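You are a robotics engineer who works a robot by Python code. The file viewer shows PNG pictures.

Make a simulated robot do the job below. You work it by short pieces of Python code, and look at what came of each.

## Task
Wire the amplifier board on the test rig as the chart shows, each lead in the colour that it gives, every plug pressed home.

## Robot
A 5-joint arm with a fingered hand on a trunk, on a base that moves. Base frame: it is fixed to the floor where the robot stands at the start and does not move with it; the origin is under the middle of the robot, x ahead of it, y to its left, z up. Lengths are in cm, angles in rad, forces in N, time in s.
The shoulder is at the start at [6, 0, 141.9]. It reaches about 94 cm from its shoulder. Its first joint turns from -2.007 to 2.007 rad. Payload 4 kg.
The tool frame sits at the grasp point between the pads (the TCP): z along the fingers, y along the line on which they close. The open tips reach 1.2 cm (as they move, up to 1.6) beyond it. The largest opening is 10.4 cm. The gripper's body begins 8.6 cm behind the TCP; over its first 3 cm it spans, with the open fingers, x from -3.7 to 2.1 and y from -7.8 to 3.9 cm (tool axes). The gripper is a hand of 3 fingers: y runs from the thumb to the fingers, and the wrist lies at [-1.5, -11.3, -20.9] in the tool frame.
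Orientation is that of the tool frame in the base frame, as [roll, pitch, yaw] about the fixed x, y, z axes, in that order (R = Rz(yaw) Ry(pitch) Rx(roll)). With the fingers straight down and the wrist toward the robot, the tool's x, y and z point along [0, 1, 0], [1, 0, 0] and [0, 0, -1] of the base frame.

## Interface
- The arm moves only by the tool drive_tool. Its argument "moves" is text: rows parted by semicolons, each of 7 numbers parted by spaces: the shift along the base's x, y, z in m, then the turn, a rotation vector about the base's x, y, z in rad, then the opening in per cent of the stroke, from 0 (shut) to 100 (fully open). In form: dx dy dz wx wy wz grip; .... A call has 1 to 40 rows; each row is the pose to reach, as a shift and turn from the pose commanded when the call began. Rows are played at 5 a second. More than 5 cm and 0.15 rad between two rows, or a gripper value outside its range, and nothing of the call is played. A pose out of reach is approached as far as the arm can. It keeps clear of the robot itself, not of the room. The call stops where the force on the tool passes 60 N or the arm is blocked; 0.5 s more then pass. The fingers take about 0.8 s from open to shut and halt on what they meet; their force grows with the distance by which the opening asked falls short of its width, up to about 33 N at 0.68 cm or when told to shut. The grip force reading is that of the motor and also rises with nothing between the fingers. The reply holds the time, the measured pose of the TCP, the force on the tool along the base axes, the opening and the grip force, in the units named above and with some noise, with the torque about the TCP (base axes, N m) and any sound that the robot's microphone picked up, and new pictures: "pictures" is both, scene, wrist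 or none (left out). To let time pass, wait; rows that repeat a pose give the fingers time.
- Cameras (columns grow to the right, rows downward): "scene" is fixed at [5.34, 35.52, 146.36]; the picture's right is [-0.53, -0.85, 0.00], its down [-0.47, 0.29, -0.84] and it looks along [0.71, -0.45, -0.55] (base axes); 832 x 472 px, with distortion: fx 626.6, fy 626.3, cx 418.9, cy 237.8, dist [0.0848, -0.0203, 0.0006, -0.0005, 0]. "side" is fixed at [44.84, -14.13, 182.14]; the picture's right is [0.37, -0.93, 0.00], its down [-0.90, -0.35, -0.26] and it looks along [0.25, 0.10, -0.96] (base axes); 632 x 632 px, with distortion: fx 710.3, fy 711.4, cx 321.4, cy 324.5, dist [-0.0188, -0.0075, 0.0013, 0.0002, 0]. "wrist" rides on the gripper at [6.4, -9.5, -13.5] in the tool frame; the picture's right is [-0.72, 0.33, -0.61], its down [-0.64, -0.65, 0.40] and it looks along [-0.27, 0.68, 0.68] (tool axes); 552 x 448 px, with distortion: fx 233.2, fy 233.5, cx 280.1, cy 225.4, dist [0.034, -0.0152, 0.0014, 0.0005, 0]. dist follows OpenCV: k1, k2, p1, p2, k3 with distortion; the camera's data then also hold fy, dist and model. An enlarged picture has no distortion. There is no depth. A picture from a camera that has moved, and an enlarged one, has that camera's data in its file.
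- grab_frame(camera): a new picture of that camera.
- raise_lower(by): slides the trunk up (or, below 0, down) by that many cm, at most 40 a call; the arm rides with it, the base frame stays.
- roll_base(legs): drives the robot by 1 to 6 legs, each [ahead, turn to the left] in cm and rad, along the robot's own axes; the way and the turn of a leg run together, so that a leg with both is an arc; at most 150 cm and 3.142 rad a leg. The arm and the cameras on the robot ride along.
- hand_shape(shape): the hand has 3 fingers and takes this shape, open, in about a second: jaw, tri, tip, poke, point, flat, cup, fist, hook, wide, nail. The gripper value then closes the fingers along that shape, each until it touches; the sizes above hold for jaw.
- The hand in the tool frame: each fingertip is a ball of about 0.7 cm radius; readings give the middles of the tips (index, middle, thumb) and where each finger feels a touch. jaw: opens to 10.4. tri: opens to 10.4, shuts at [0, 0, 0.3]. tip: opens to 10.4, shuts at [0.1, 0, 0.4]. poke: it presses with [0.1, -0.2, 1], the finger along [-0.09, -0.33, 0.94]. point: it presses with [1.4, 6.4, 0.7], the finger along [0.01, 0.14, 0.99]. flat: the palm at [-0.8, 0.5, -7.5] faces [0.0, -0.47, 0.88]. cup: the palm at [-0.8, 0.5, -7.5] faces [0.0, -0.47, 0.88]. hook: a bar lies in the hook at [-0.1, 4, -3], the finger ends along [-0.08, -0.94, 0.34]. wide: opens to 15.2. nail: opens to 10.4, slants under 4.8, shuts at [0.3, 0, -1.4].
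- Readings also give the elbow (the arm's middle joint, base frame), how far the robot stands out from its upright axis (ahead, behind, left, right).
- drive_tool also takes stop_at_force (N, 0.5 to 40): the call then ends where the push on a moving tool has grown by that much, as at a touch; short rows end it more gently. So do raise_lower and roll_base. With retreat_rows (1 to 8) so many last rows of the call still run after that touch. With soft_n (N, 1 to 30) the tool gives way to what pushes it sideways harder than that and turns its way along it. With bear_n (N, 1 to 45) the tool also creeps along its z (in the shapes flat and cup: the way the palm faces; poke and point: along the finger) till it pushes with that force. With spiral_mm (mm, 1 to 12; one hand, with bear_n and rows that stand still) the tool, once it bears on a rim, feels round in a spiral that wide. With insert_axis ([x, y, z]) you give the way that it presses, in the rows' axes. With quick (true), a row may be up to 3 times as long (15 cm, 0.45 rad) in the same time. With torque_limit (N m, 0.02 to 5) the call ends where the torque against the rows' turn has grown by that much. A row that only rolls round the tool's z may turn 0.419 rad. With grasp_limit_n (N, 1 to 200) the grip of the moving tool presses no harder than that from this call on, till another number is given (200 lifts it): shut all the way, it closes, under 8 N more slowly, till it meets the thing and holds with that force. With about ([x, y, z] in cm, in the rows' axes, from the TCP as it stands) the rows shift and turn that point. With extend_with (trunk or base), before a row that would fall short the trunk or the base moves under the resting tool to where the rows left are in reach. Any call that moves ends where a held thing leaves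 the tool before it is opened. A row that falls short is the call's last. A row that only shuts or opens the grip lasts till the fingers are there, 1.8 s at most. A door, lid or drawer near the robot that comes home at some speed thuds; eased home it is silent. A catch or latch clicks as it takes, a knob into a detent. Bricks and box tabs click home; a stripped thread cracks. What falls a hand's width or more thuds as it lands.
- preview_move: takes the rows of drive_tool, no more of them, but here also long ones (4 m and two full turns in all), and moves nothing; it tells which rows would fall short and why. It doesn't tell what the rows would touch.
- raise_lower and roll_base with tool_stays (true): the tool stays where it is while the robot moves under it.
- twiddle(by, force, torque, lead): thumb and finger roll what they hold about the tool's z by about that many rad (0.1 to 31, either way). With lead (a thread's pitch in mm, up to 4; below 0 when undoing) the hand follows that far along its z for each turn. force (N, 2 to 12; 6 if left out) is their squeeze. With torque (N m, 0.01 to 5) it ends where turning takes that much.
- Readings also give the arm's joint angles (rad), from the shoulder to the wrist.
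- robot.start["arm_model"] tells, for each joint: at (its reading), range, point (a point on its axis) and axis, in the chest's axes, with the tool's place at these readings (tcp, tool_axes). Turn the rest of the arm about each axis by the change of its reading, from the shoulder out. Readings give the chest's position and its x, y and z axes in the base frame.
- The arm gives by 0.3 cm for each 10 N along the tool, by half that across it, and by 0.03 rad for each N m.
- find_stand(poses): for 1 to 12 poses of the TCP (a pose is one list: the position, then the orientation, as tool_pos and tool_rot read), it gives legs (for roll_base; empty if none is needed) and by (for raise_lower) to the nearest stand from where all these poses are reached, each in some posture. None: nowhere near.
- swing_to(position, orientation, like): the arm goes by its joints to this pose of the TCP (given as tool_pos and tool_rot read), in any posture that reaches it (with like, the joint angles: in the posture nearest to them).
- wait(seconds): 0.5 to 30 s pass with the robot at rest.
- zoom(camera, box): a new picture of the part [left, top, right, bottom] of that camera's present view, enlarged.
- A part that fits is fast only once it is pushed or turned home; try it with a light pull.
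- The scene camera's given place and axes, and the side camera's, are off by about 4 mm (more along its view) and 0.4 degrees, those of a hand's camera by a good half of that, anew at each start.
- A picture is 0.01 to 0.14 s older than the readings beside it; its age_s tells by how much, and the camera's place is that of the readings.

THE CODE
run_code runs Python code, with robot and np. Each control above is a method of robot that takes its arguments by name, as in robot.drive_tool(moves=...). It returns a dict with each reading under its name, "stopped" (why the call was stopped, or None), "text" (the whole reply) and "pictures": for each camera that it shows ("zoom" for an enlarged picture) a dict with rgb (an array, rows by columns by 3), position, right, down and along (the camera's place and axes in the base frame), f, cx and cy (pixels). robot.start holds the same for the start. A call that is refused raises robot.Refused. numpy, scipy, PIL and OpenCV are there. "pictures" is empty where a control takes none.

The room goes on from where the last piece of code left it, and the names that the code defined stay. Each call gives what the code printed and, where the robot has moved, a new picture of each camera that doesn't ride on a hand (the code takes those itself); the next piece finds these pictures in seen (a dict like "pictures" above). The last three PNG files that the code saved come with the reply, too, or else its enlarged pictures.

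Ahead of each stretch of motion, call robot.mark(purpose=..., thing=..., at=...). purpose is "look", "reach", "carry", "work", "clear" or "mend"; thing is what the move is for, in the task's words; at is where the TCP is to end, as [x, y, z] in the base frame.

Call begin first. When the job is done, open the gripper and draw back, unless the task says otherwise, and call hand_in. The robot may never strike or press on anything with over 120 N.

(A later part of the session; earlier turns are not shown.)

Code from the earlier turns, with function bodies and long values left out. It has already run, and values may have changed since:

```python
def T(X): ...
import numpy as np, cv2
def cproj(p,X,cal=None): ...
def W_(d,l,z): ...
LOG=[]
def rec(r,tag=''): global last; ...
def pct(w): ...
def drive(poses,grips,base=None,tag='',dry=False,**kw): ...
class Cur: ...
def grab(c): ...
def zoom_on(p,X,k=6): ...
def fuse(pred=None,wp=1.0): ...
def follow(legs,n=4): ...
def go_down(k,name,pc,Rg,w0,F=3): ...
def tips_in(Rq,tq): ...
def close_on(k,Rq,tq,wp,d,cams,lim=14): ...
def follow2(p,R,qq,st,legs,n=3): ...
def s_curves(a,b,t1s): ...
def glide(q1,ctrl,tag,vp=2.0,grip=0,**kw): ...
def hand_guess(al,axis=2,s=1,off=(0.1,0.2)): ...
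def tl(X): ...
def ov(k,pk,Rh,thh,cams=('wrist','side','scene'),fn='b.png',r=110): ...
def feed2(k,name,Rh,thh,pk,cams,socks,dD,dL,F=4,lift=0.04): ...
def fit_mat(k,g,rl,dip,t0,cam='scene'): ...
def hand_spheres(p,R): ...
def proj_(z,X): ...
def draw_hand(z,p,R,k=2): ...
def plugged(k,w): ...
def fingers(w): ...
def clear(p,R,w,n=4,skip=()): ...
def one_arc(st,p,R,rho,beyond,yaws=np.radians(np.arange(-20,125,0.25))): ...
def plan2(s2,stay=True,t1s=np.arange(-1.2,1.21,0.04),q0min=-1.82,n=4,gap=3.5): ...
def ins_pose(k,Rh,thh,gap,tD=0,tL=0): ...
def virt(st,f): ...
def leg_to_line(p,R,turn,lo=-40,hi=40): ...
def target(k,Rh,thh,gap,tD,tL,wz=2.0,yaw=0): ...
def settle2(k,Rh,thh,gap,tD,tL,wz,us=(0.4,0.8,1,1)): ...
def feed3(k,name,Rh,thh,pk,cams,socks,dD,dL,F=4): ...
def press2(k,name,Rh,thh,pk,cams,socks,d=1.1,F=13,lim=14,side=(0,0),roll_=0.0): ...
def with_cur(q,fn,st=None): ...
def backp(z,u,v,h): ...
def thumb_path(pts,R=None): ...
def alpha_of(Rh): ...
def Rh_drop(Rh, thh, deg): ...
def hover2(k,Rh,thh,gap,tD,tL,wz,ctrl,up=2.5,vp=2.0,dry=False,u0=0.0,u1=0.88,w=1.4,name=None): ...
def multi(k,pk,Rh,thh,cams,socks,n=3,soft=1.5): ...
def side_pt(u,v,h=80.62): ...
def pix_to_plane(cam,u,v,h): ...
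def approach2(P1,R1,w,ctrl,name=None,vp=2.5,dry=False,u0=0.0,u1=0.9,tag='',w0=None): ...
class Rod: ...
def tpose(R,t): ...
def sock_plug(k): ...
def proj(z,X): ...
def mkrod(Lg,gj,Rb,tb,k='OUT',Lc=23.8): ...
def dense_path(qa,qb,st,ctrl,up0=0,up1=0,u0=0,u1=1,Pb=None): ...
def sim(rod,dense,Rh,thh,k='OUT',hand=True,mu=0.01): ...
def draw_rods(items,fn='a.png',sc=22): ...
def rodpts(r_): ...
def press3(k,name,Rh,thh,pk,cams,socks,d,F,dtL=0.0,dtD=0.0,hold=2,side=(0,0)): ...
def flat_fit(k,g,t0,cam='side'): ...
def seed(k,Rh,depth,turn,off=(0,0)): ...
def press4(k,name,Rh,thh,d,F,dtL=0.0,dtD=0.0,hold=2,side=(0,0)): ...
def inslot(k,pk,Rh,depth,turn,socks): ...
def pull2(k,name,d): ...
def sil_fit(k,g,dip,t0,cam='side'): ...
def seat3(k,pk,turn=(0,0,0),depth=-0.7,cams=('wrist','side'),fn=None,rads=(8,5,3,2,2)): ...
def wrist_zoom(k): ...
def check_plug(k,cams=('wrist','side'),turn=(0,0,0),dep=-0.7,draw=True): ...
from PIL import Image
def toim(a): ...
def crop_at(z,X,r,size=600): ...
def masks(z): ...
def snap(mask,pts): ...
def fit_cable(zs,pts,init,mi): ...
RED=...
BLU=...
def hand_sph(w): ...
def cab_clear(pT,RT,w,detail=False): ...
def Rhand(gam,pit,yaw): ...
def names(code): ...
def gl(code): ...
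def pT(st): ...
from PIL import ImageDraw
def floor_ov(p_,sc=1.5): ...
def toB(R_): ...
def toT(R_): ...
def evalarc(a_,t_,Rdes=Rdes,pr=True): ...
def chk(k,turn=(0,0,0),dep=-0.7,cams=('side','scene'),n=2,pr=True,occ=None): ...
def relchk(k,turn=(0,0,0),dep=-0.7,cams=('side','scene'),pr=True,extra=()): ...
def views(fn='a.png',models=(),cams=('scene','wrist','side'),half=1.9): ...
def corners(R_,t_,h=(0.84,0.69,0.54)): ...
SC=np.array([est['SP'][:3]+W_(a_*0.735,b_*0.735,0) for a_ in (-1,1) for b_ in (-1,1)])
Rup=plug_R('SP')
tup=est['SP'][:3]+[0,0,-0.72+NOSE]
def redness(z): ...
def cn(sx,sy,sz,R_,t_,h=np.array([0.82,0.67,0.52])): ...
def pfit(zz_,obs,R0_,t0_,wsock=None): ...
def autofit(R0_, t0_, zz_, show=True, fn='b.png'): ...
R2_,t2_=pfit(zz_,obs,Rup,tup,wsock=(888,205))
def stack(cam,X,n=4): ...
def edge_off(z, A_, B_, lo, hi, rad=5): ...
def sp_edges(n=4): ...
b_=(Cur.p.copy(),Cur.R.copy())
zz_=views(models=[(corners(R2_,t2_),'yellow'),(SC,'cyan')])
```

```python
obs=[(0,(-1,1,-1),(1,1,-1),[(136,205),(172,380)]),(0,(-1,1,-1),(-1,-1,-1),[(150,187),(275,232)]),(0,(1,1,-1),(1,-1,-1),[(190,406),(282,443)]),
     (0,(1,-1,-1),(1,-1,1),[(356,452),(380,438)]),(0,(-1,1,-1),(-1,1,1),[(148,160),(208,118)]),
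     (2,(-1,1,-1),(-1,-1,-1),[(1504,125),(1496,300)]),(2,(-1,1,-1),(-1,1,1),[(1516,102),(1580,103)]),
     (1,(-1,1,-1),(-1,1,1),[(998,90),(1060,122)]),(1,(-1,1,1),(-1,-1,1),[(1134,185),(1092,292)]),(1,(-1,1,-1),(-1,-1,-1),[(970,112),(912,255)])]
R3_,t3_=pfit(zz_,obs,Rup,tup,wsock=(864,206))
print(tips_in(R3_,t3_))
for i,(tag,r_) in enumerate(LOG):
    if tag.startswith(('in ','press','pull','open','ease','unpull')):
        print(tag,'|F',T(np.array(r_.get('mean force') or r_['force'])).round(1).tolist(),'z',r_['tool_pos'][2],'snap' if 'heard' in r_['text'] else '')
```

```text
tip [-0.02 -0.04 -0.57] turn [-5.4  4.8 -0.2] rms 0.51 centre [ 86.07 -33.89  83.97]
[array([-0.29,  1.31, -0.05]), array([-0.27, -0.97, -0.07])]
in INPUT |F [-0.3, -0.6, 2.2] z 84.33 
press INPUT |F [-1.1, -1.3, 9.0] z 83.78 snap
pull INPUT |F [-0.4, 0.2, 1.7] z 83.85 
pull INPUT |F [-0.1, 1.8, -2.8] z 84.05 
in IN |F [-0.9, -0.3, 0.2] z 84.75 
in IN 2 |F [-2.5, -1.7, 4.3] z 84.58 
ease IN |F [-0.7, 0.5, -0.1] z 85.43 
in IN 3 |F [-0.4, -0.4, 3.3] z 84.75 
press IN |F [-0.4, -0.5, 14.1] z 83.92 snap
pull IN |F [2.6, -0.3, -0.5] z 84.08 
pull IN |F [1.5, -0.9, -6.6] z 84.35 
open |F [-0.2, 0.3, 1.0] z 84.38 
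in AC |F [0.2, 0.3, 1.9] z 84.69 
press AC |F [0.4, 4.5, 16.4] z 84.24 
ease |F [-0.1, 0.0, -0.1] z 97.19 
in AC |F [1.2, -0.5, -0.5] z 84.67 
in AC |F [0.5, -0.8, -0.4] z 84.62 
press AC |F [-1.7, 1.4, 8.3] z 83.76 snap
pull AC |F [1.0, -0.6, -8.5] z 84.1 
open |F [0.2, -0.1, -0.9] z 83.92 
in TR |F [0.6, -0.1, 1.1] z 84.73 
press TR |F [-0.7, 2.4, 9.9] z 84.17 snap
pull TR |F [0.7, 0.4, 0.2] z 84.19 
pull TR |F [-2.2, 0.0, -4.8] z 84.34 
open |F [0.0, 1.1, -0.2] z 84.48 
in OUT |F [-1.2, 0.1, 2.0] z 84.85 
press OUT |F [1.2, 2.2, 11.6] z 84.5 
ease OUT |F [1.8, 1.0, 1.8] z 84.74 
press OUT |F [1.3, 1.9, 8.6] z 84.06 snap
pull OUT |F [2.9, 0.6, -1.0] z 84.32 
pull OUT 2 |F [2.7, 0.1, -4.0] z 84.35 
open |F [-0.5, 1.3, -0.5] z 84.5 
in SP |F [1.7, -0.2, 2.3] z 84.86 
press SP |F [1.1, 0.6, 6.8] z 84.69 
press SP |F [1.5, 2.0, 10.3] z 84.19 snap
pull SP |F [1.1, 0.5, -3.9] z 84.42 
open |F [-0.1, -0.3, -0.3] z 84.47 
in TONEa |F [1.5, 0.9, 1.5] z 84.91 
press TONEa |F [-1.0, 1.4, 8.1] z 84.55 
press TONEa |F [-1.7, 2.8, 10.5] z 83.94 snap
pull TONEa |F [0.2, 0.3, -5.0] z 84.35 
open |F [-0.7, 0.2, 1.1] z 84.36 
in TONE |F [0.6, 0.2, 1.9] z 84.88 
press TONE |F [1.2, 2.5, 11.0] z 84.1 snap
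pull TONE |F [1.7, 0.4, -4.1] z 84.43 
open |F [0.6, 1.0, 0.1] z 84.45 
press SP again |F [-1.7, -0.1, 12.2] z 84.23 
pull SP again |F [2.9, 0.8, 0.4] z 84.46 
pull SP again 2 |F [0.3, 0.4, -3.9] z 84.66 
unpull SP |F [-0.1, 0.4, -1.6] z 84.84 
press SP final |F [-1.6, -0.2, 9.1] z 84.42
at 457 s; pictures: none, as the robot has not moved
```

```python
b_=(Cur.p.copy(),Cur.R.copy())
stp=[(-0.1,-0.08,-0.04),(-0.2,-0.16,-0.14),(-0.23,-0.19,-0.33),(-0.26,-0.21,-0.52),(-0.29,-0.23,-0.7),(-0.29,-0.23,-0.7),(-0.29,-0.23,-0.7)]
r=drive([(b_[0]+W_(*s_),b_[1]) for s_ in stp],0,b_,'press SP upright',stop_at_force=9); fuse()
print('pressed',sp_edges(2), T(np.array(last.get('mean force') or last['force'])).round(1)); print([l for l in last['text'].split('\n') if 'heard' in l])
zz_=views(models=[(corners(R2_,t2_),'yellow'),(SC,'cyan')])
```

```text
t 459.0 stopped stopped in row 7: the force on the tool changed by as much as was asked; the commanded pose now lies on the row's line, as far along as the tool got TCP(D,L,z) [ 86.18 -34.26  84.21] F [-2.3 -0.8  3.5] tq [0.01, 0.02, 0.02] w 1.54 gf 13.5 q [-1.201  0.925  1.595 -0.026  0.375] stand [ 19.99 -46.36 113.85] -55.98
    mean force: [1.58, 0.83, 15.54]
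    fingertips: [[0.24, 1.13, 0.26], [-0.82, -0.16, -5.86], [0.14, -1.29, 0.19]]
    touch: [[0.3, 0.61, 0.21], -, [0.16, -0.83, 0.18]]
    joints allow a turn about the tool's z of: [0.0, 0.0]
    stopped in row 7: the force on the tool changed by as much as was asked; the commanded pose now lies on the row's line, as far along as the tool got
pressed [ 0.001  0.043 -0.045 -0.018] [ 1.8  0.3 15.5]
[]
at 459 s; pictures: scene, side, a.png
```

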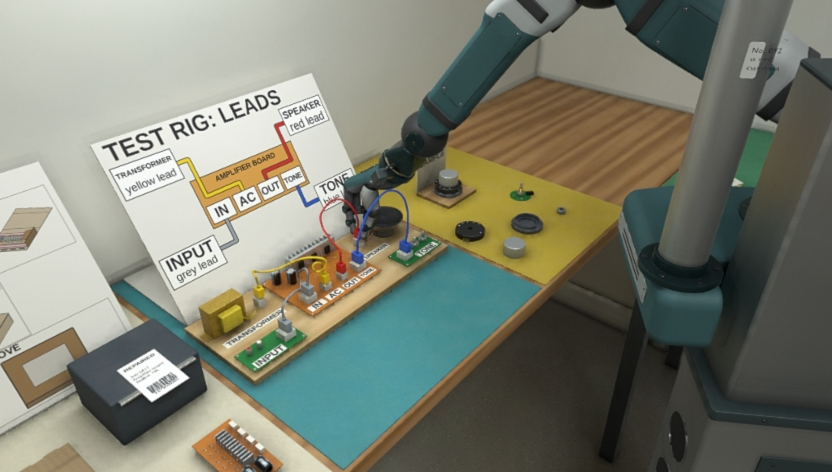

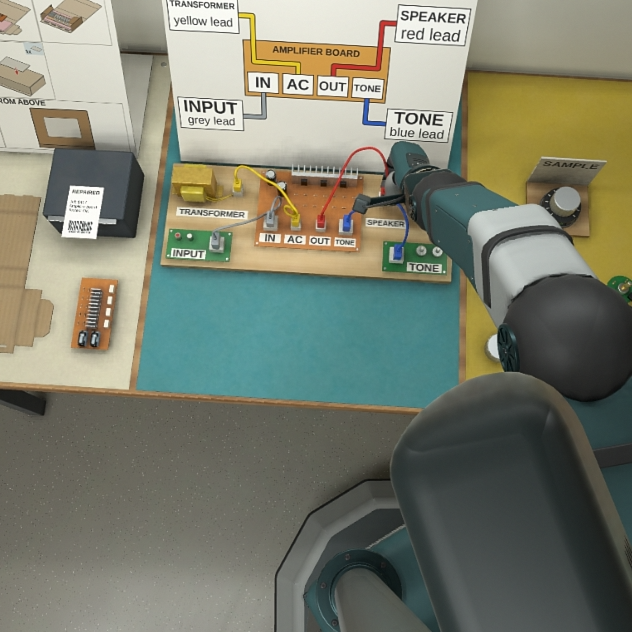

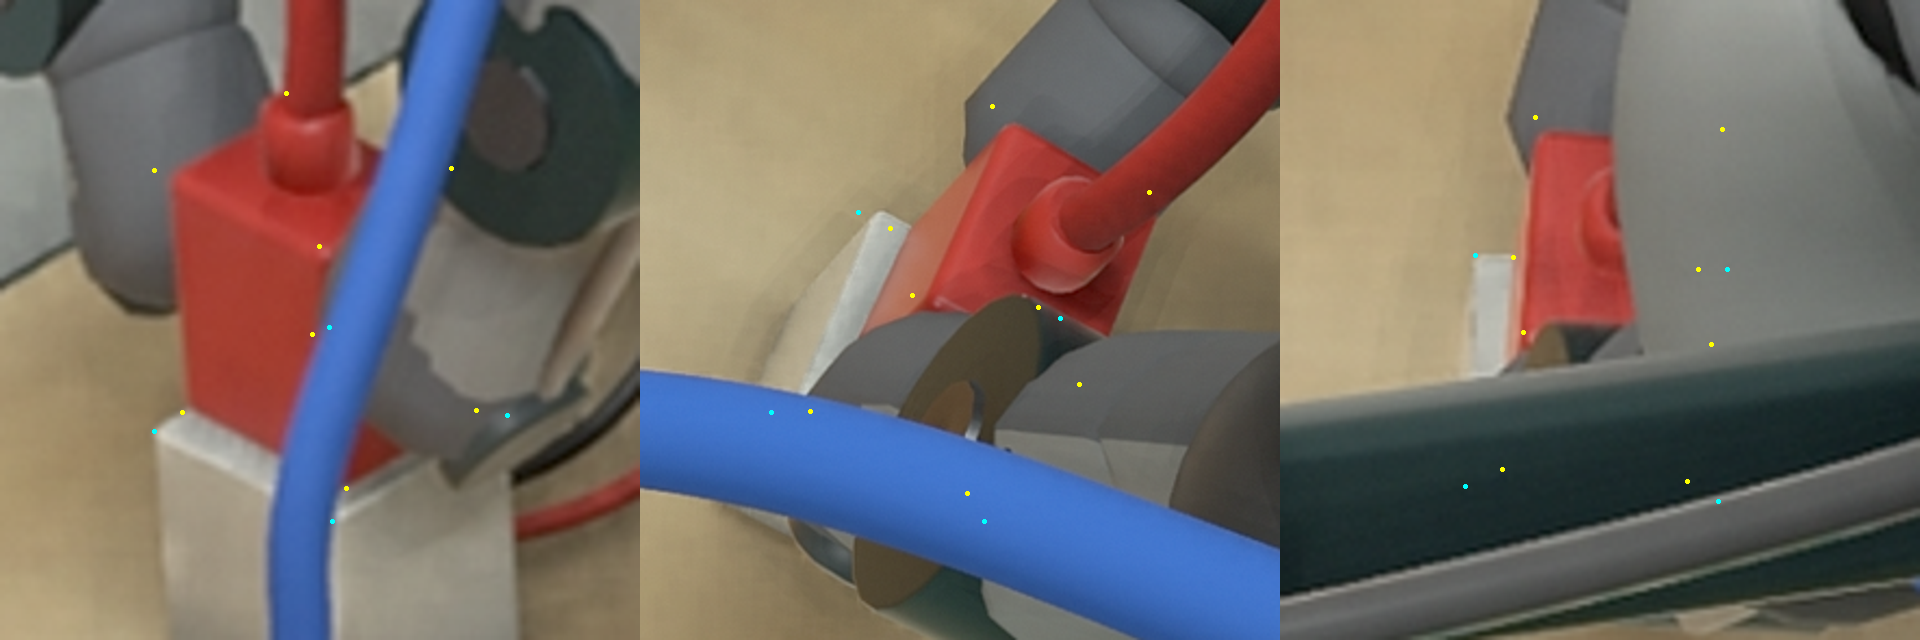

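```python
def meanF(s=0.6):
    r_=rec(robot.wait(seconds=s),'wait'); fuse()
    F_=T(np.array(r_.get('mean force') or r_['force'])); print('F (D,L,z)',F_.round(2),'TCP',T(Cur.p).round(2),'w',r_['width'],[l for l in r_['text'].split('\n') if 'heard' in l]); return F_
F_=meanF(); print(sp_edges(2))
zz_=views(models=[(corners(R2_,t2_),'yellow'),(SC,'cyan')])
```

```text
F (D,L,z) [-1.63 -0.56  3.42] TCP [ 86.2  -34.26  84.23] w 1.49 []
[ 0.002  0.043 -0.045 -0.017]
at 460 s; pictures: scene, side, a.png
```

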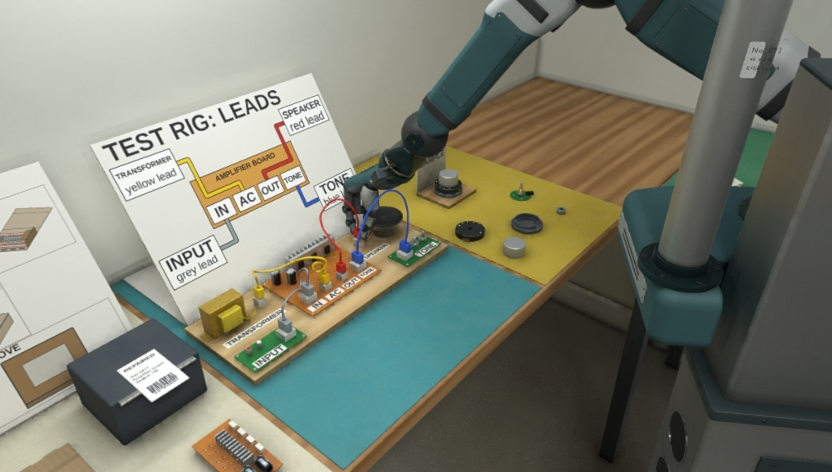

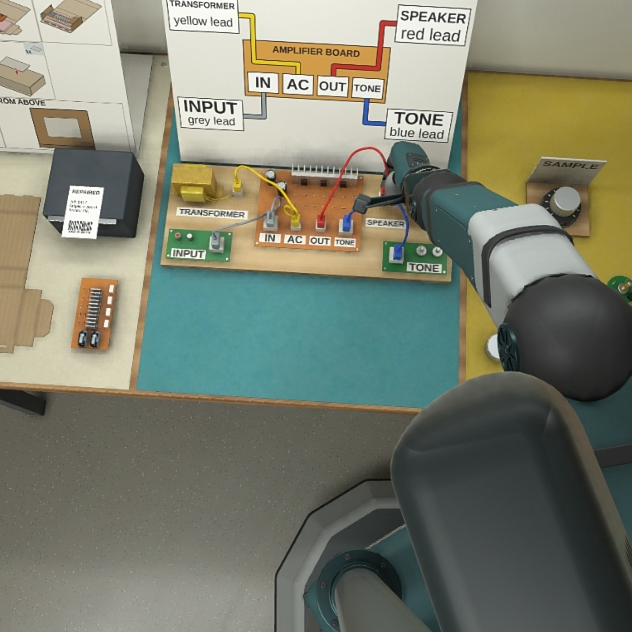

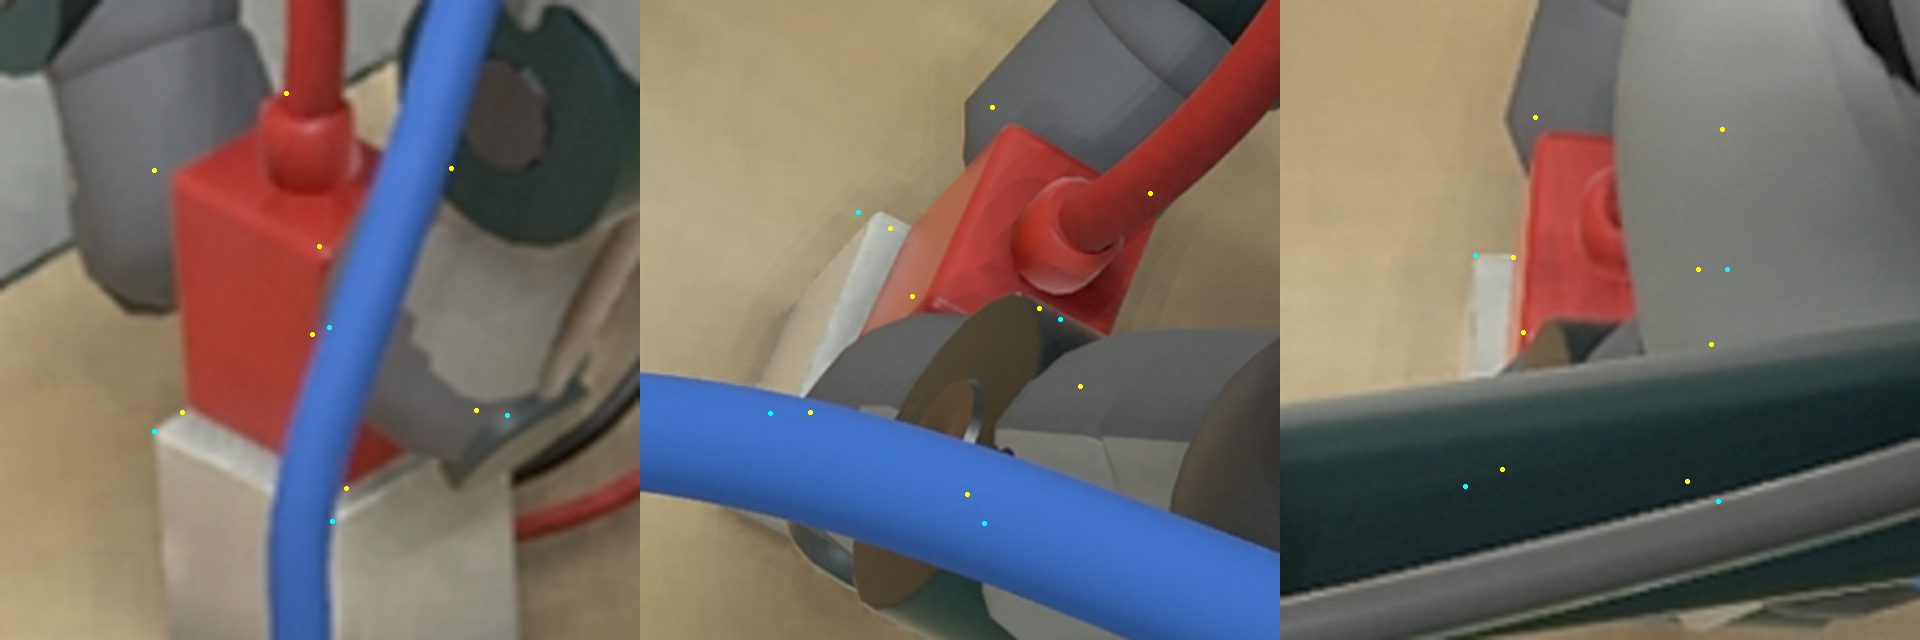

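```python
b_=(Cur.p.copy(),Cur.R.copy())
stp=[(0.0,0.0,0.3),(0.03,0.02,0.6),(0.08,0.05,0.85),(0.13,0.08,1.05),(0.13,0.08,1.05),(0.13,0.08,1.05),(0.13,0.08,1.05)]
robot.mark(purpose='mend',thing='red lead plug at SPEAKER',at=(Cur.p+[0,0,0.4]).round(1).tolist())
r=drive([(b_[0]+W_(*s_),b_[1]) for s_ in stp],0,b_,'pull SP test'); fuse()
print('pull',sp_edges(2), T(np.array(last.get('mean force') or last['force'])).round(1)); print([l for l in last['text'].split('\n') if 'heard' in l])
zz_=views(models=[(corners(R2_,t2_),'yellow'),(SC,'cyan')])
```

```text
t 461.1 stopped None TCP(D,L,z) [ 86.39 -34.18  84.72] F [-1.1  0.6 -5.7] tq [-0.02, 0.03, -0.03] w 1.39 gf 14.1 q [-1.201  0.915  1.593 -0.009  0.375] stand [ 20.18 -46.4  113.84] -55.89
    mean force: [-1.9, -0.83, -6.26]
    fingertips: [[0.24, 1.13, 0.26], [-0.82, -0.16, -5.86], [0.13, -1.18, 0.19]]
    touch: [[0.25, 0.71, 0.3], -, [0.05, -0.7, 0.29]]
    joints allow a turn about the tool's z of: [0.0, 0.0]
pull [-0.128 -0.127  0.096  0.038] [-2.1 -0.2 -6.3]
[]
at 461 s; pictures: scene, side, a.png
```

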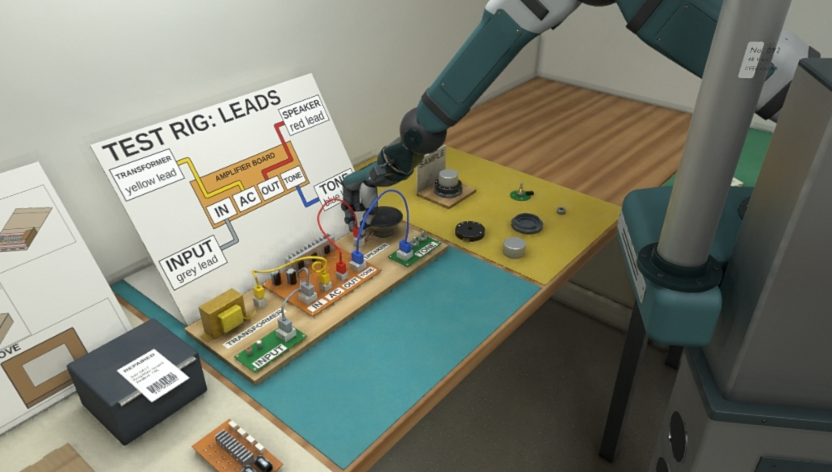

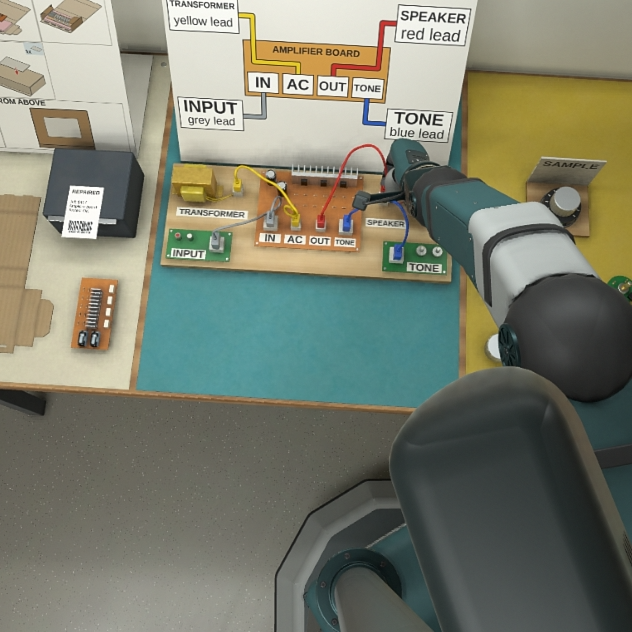

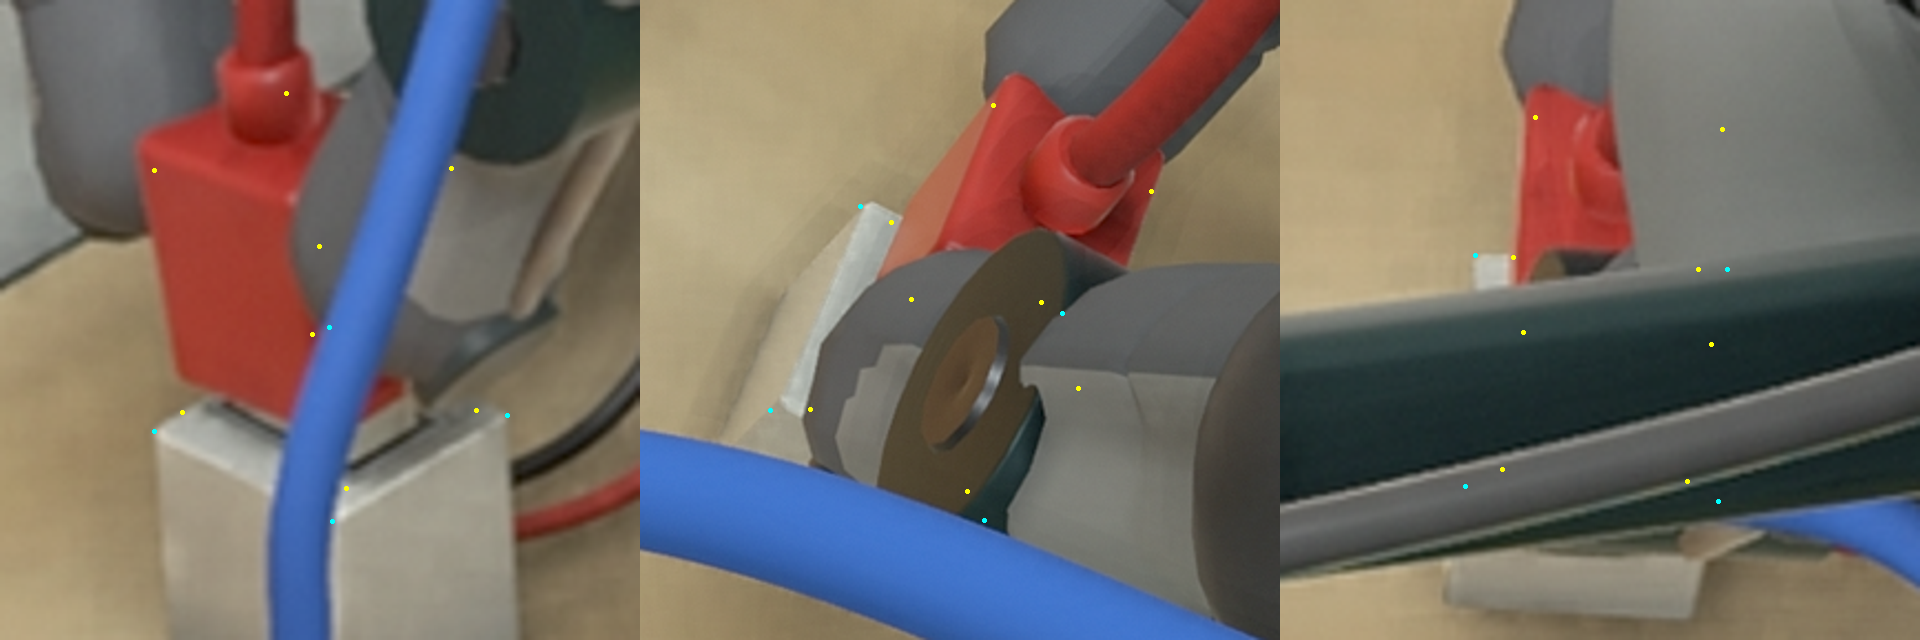

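```python
b_=(Cur.p.copy(),Cur.R.copy())
stp=[(-0.12,-0.02,0.0),(-0.2,-0.04,0.0),(-0.2,-0.04,0.0),(-0.2,-0.04,0.0),(-0.2,-0.04,0.0)]
r=drive([(b_[0]+W_(*s_),b_[1]) for s_ in stp],0,b_,'pull SP straight'); fuse()
print(T(np.array(last.get('mean force') or last['force'])).round(1)); print([l for l in last['text'].split('\n') if 'heard' in l])
zz_=views(models=[(corners(R2_,t2_),'yellow'),(SC,'cyan')])
```

```text
t 463.0 stopped None TCP(D,L,z) [ 86.15 -34.26  85.07] F [0.3 0.1 4. ] tq [0.01, 0.0, -0.04] w 1.37 gf 14.1 q [-1.201  0.909  1.6   -0.012  0.375] stand [ 20.04 -46.53 114.01] -55.82
    mean force: [0.5, 0.2, 1.31]
    fingertips: [[0.24, 1.13, 0.26], [-0.82, -0.16, -5.86], [0.15, -1.19, 0.24]]
    touch: [[0.14, 0.7, 0.31], -, [0.23, -0.69, 0.32]]
    joints allow a turn about the tool's z of: [0.0, 0.0]
    heard: pop
[0.5 0.  1.3]
['heard: pop']
at 463 s; pictures: scene, side, a.png
```

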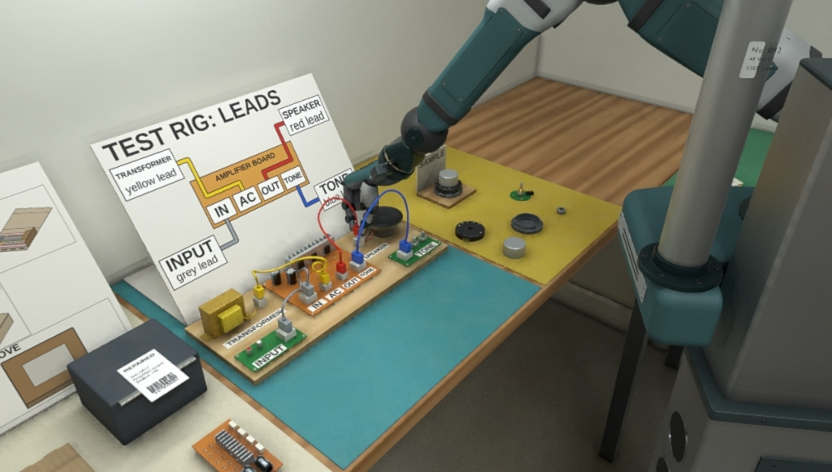

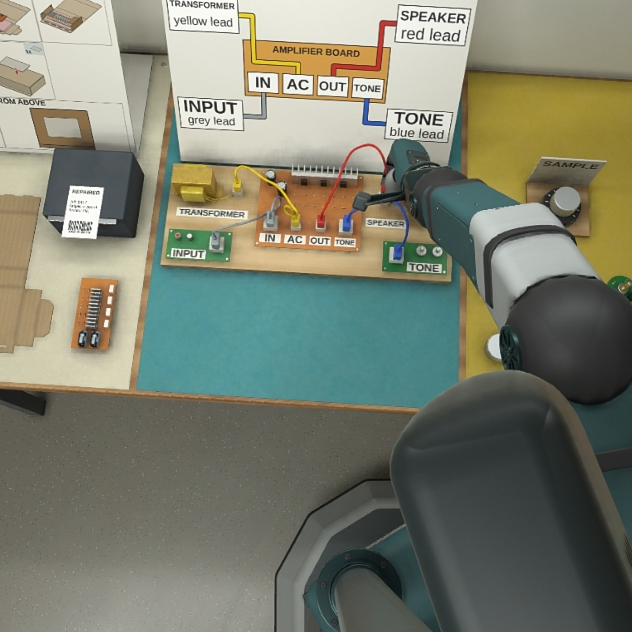

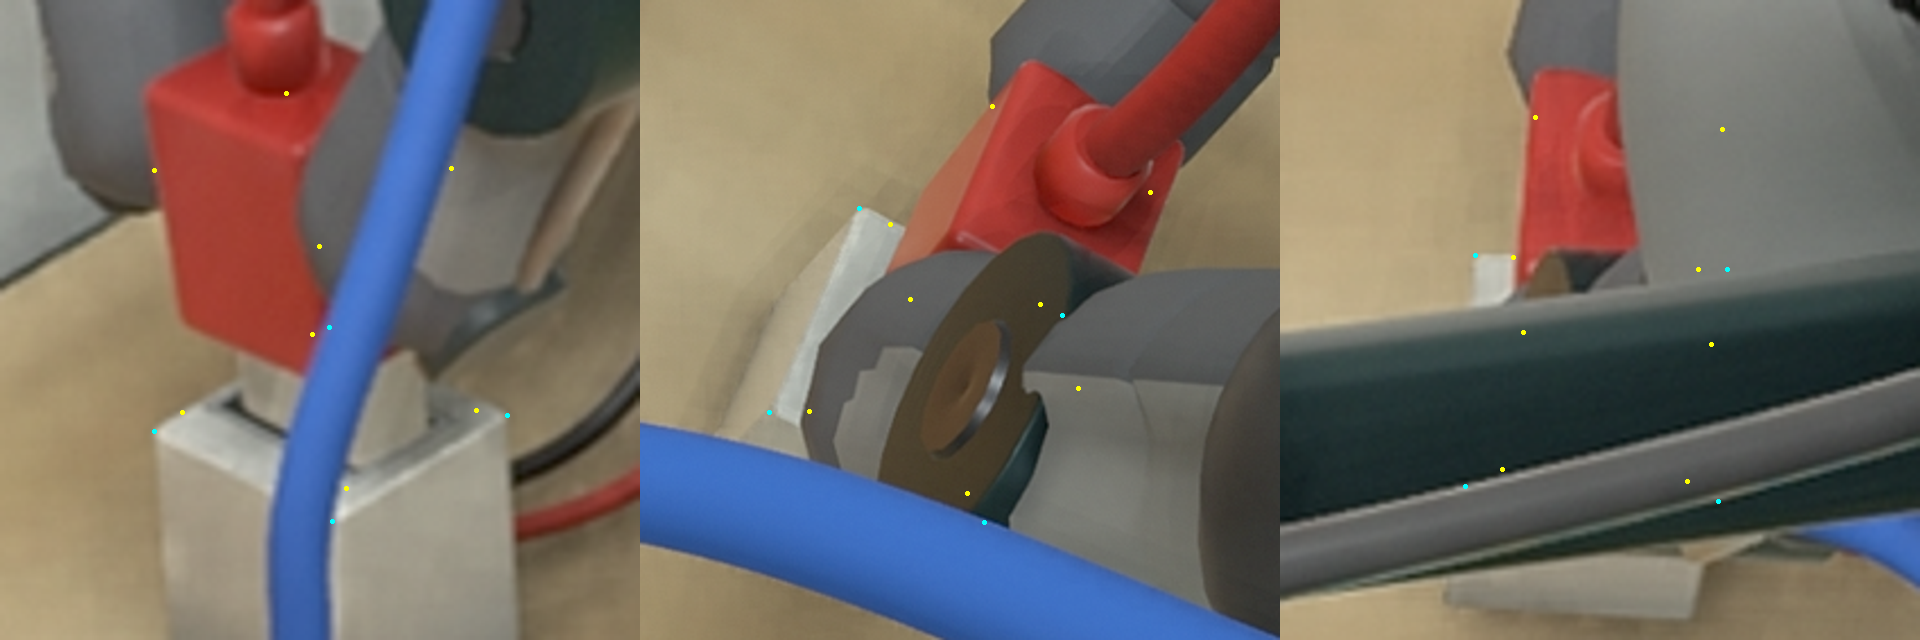

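```python
obs=[(0,(-1,1,-1),(1,1,-1),[(148,120),(178,305)]),(0,(-1,1,-1),(-1,-1,-1),[(162,106),(285,152)]),(0,(1,1,-1),(1,-1,-1),[(195,331),(303,374)]),
     (0,(1,-1,-1),(1,-1,1),[(378,365),(400,351)]),(0,(-1,1,-1),(-1,1,1),[(162,78),(225,40)]),
     (2,(-1,1,-1),(-1,-1,-1),[(1533,90),(1524,230)]),(2,(-1,1,-1),(-1,1,1),[(1548,69),(1610,73)]),
     (1,(-1,1,-1),(-1,1,1),[(1042,64),(1095,100)]),(1,(-1,1,1),(-1,-1,1),[(1181,168),(1142,262)]),(1,(-1,1,-1),(-1,-1,-1),[(1012,85),(950,228)])]
R4_,t4_=pfit(zz_,obs,Rup,tup+[0,0,0.6],wsock=(860,206))
print(tips_in(R4_,t4_), 'pinch pt',T(t4_+R4_@[-0.25,0,0]).round(2))
F_=meanF()
zz_=views(models=[(corners(R4_,t4_),'yellow'),(corners(R4_,t4_+R4_[:,0]*1.235,(0.394,0.488,0.278)),'magenta'),(SC,'cyan')])
```

```text
tip [-0.04 -0.06 -0.07] turn [-3.4  4.1 -1. ] rms 0.68 centre [ 86.03 -33.97  84.48]
[array([-0.43,  1.21, -0.  ]), array([-0.35, -1.11, -0.03])] pinch pt [ 86.05 -33.95  84.73]
F (D,L,z) [ 0.15 -0.02  3.65] TCP [ 86.13 -34.17  85.06] w 1.37 []
at 464 s; pictures: scene, side, a.png
```

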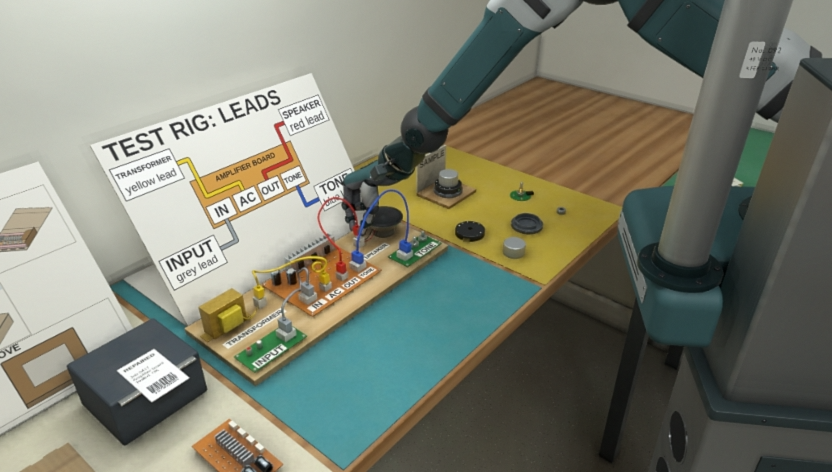

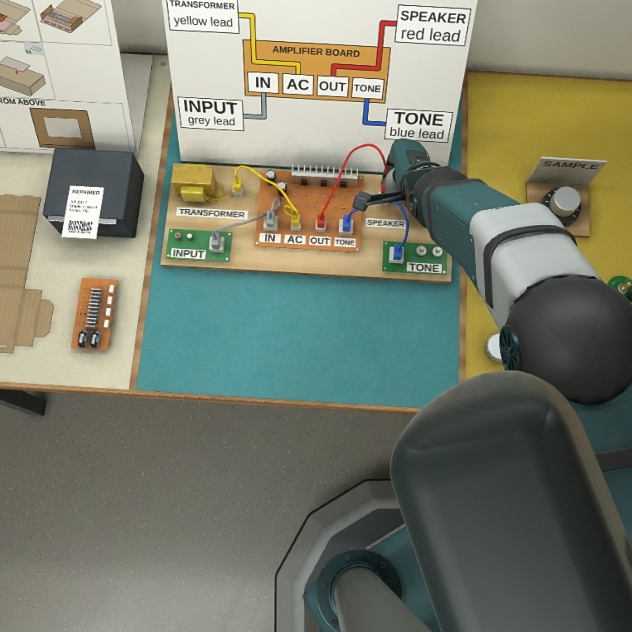

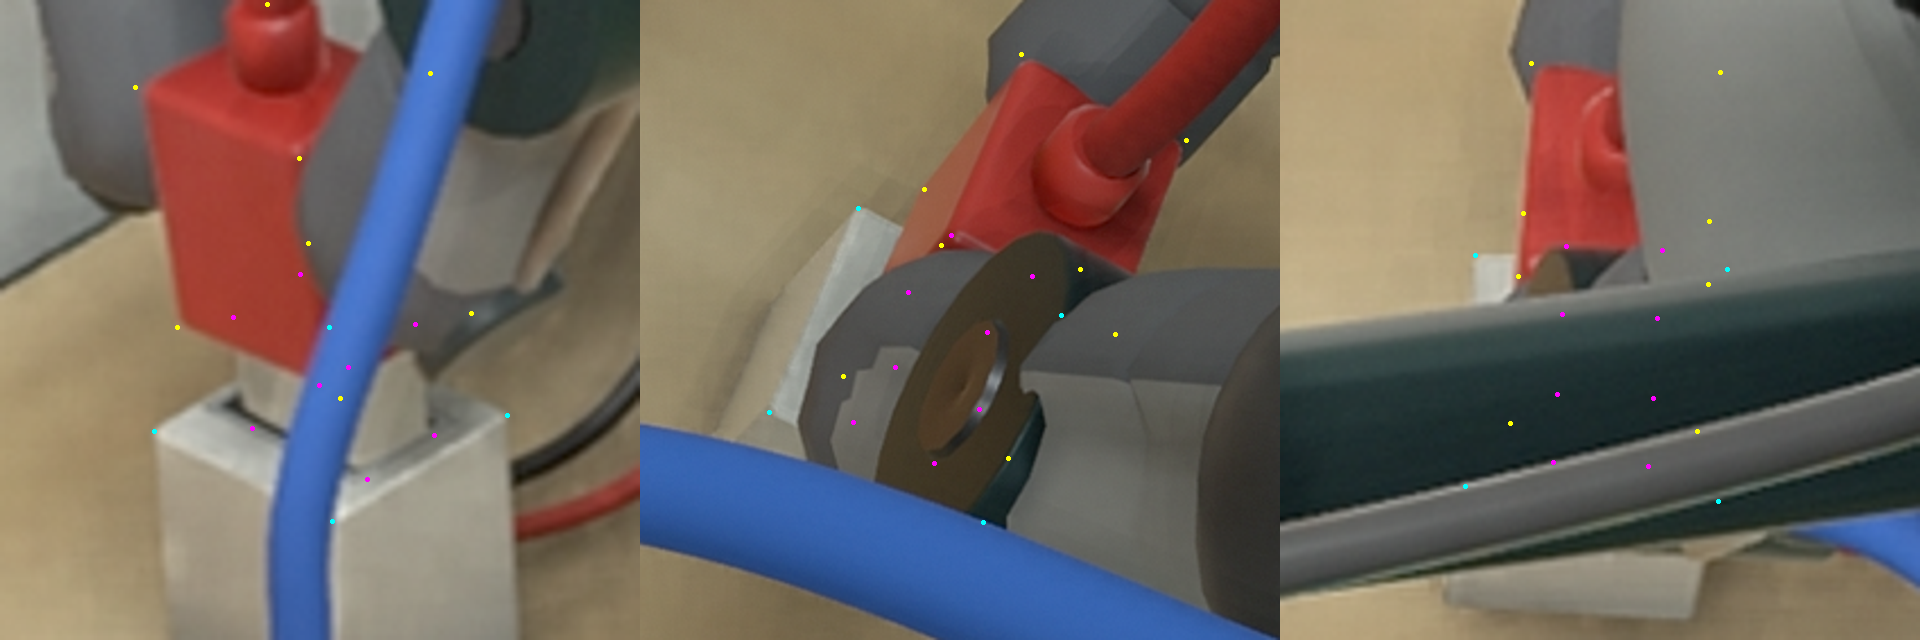

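```python
b_=(Cur.p.copy(),Cur.R.copy())
stp=[(-0.08,-0.06,-0.06),(-0.12,-0.09,-0.25),(-0.16,-0.12,-0.45),(-0.2,-0.14,-0.65),(-0.22,-0.15,-0.85),(-0.22,-0.15,-1.05),(-0.22,-0.15,-1.22),(-0.22,-0.15,-1.22),(-0.22,-0.15,-1.22)]
robot.mark(purpose='mend',thing='red lead plug at SPEAKER',at=(Cur.p+W_(-0.1,-0.05,-0.8)).round(1).tolist())
r=drive([(b_[0]+W_(*s_),b_[1]) for s_ in stp],0,b_,'press SP anew',stop_at_force=16); fuse()
print(sp_edges(2),T(np.array(last.get('mean force') or last['force'])).round(1)); print([l for l in last['text'].split('\n') if 'heard' in l])
zz_=views(models=[(corners(Rup,tup),'lime'),(SC,'cyan')])
```

```text
t 465.5 stopped None TCP(D,L,z) [ 86.01 -34.24  84.19] F [ 2.7  0.1 11.2] tq [0.0, -0.06, 0.01] w 1.43 gf 14.9 q [-1.201  0.923  1.604 -0.038  0.375] stand [ 19.93 -46.3  113.87] -55.99
    mean force: [1.41, 0.87, 10.32]
    fingertips: [[0.19, 1.19, 0.32], [-0.82, -0.16, -5.86], [0.15, -1.19, 0.24]]
    touch: [[0.28, 0.84, 0.3], -, [0.26, -0.59, 0.22]]
    joints allow a turn about the tool's z of: [0.0, 0.0]
    heard: snap
[-0.012  0.002 -0.017 -0.013] [ 1.6  0.4 10.3]
['heard: snap']
at 466 s; pictures: scene, side, a.png
```

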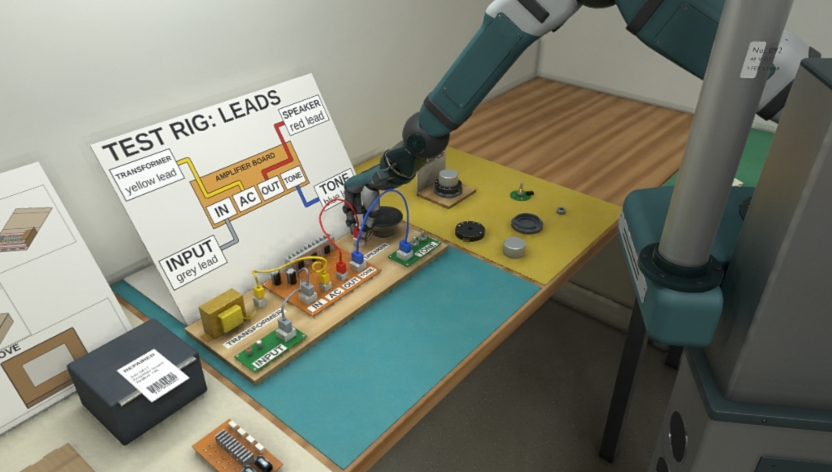

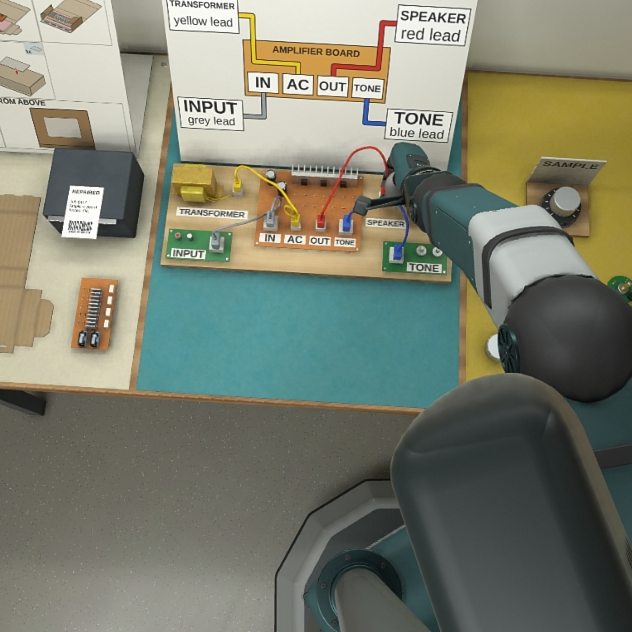

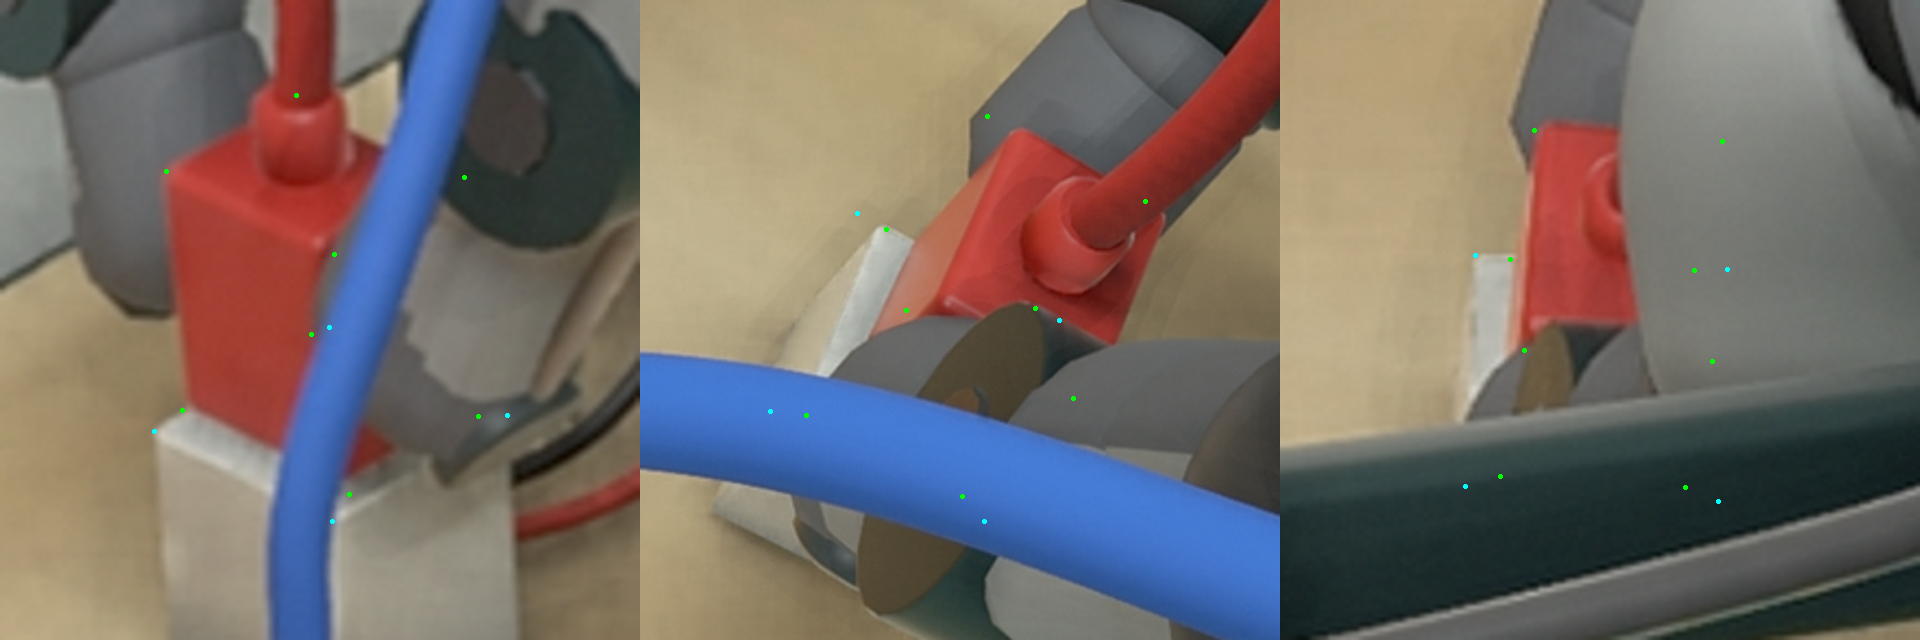

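```python
b_=(Cur.p.copy(),Cur.R.copy())
stp=[(0.1,0.05,0.3),(0.17,0.09,0.5),(0.17,0.09,0.5),(0.17,0.09,0.55),(0.17,0.09,0.6),(0.17,0.09,0.6)]
robot.mark(purpose='clear',thing='red lead plug at SPEAKER',at=(Cur.p+W_(0.1,0.05,0.2)).round(1).tolist())
r=drive([(b_[0]+W_(*s_),b_[1]) for s_ in stp],[0,0,pct(2.3),pct(2.3),pct(2.3),pct(2.3)],b_,'open SP'); fuse()
print(sp_edges(2),T(np.array(last.get('mean force') or last['force'])).round(1)); print([l for l in last['text'].split('\n') if 'heard' in l])
zz_=views(models=[(corners(Rup,tup),'lime'),(SC,'cyan')])
```

```text
t 467.5 stopped None TCP(D,L,z) [ 86.07 -34.33  84.18] F [-0.1 -0.2  1. ] tq [0.02, -0.03, 0.01] w 1.99 gf 0.1 q [-1.201  0.923  1.6   -0.026  0.375] stand [ 20.04 -46.32 113.86] -56.04
    fingertips: [[0.0, 1.8, 0.39], [-0.9, -0.35, -4.69], [0.07, -2.06, 0.29]]
    joints allow a turn about the tool's z of: [0.0, 0.0]
[-0.01   0.008 -0.022 -0.014] [-0.1 -0.2  1. ]
[]
at 468 s; pictures: scene, side, a.png
```

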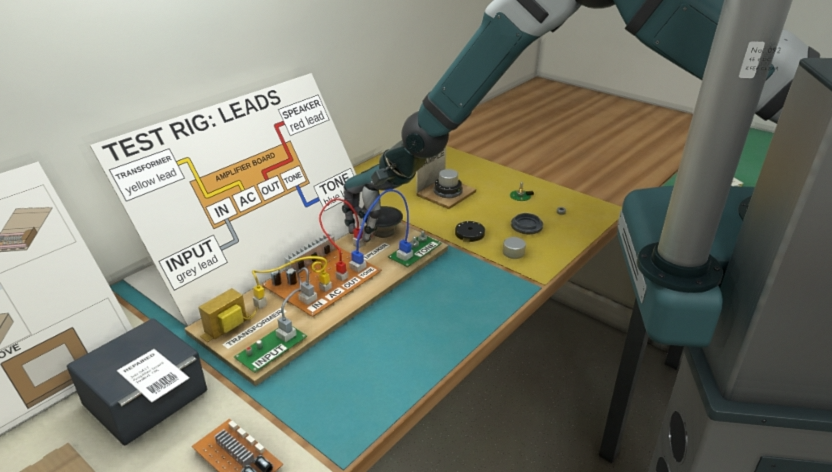

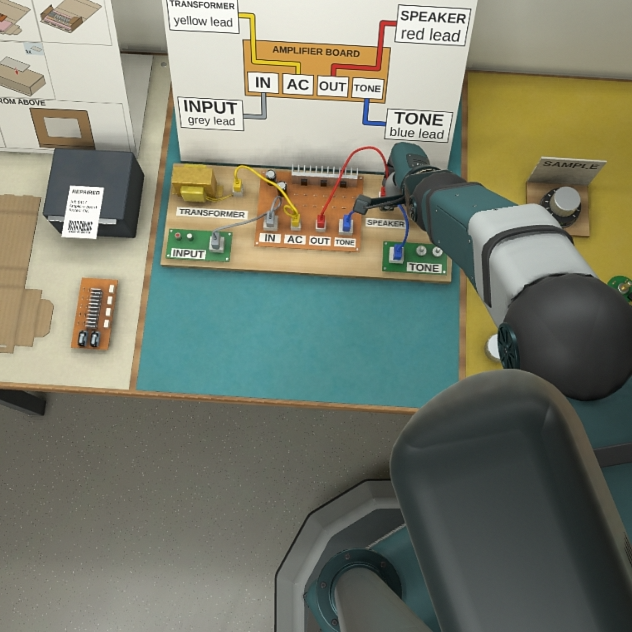

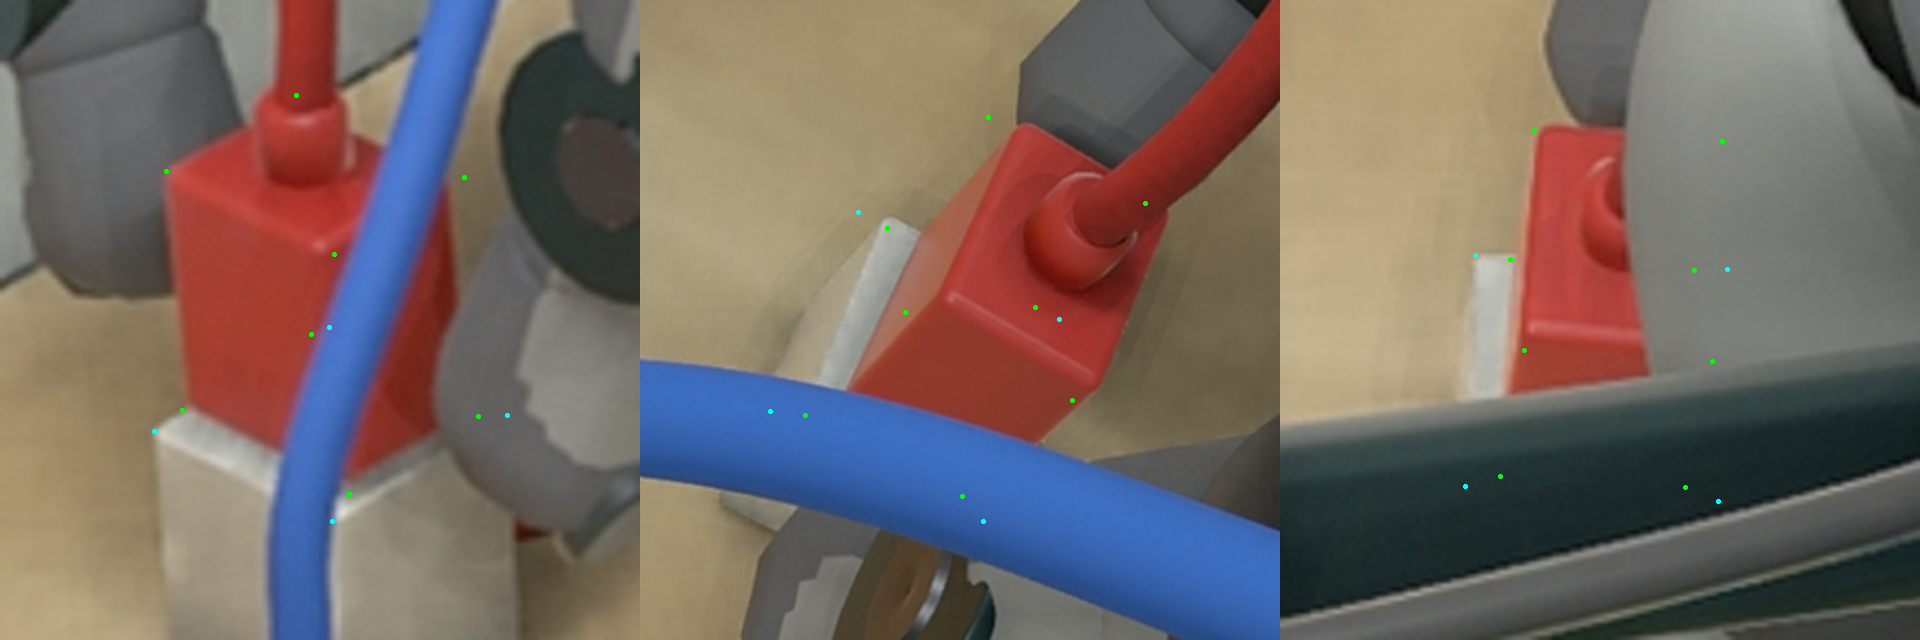

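```python
X=W_(86,-33,88)
Z3=[zoom_on(grab('side'),X,4.5),zoom_on(grab('scene'),X,5.5),zoom_on(grab('wrist'),X,1.6)]
for n_,z in zip('abc',Z3):
    im_=toim(z['rgb']); im_=im_.resize((im_.width*3//2,im_.height*3//2),Image.LANCZOS); dr_=ImageDraw.Draw(im_)
    for Q_,col in ((RED,'yellow'),(BLU,'cyan')):
        for a_,b_ in cproj(z,np.array([W_(*q_) for q_ in Q_[::6]]))*1.5: dr_.ellipse((a_-2,b_-2,a_+2,b_+2),fill=col)
    im_.save(n_+'.png')
```

```text
at 468 s; pictures: a.png, b.png, c.png
```

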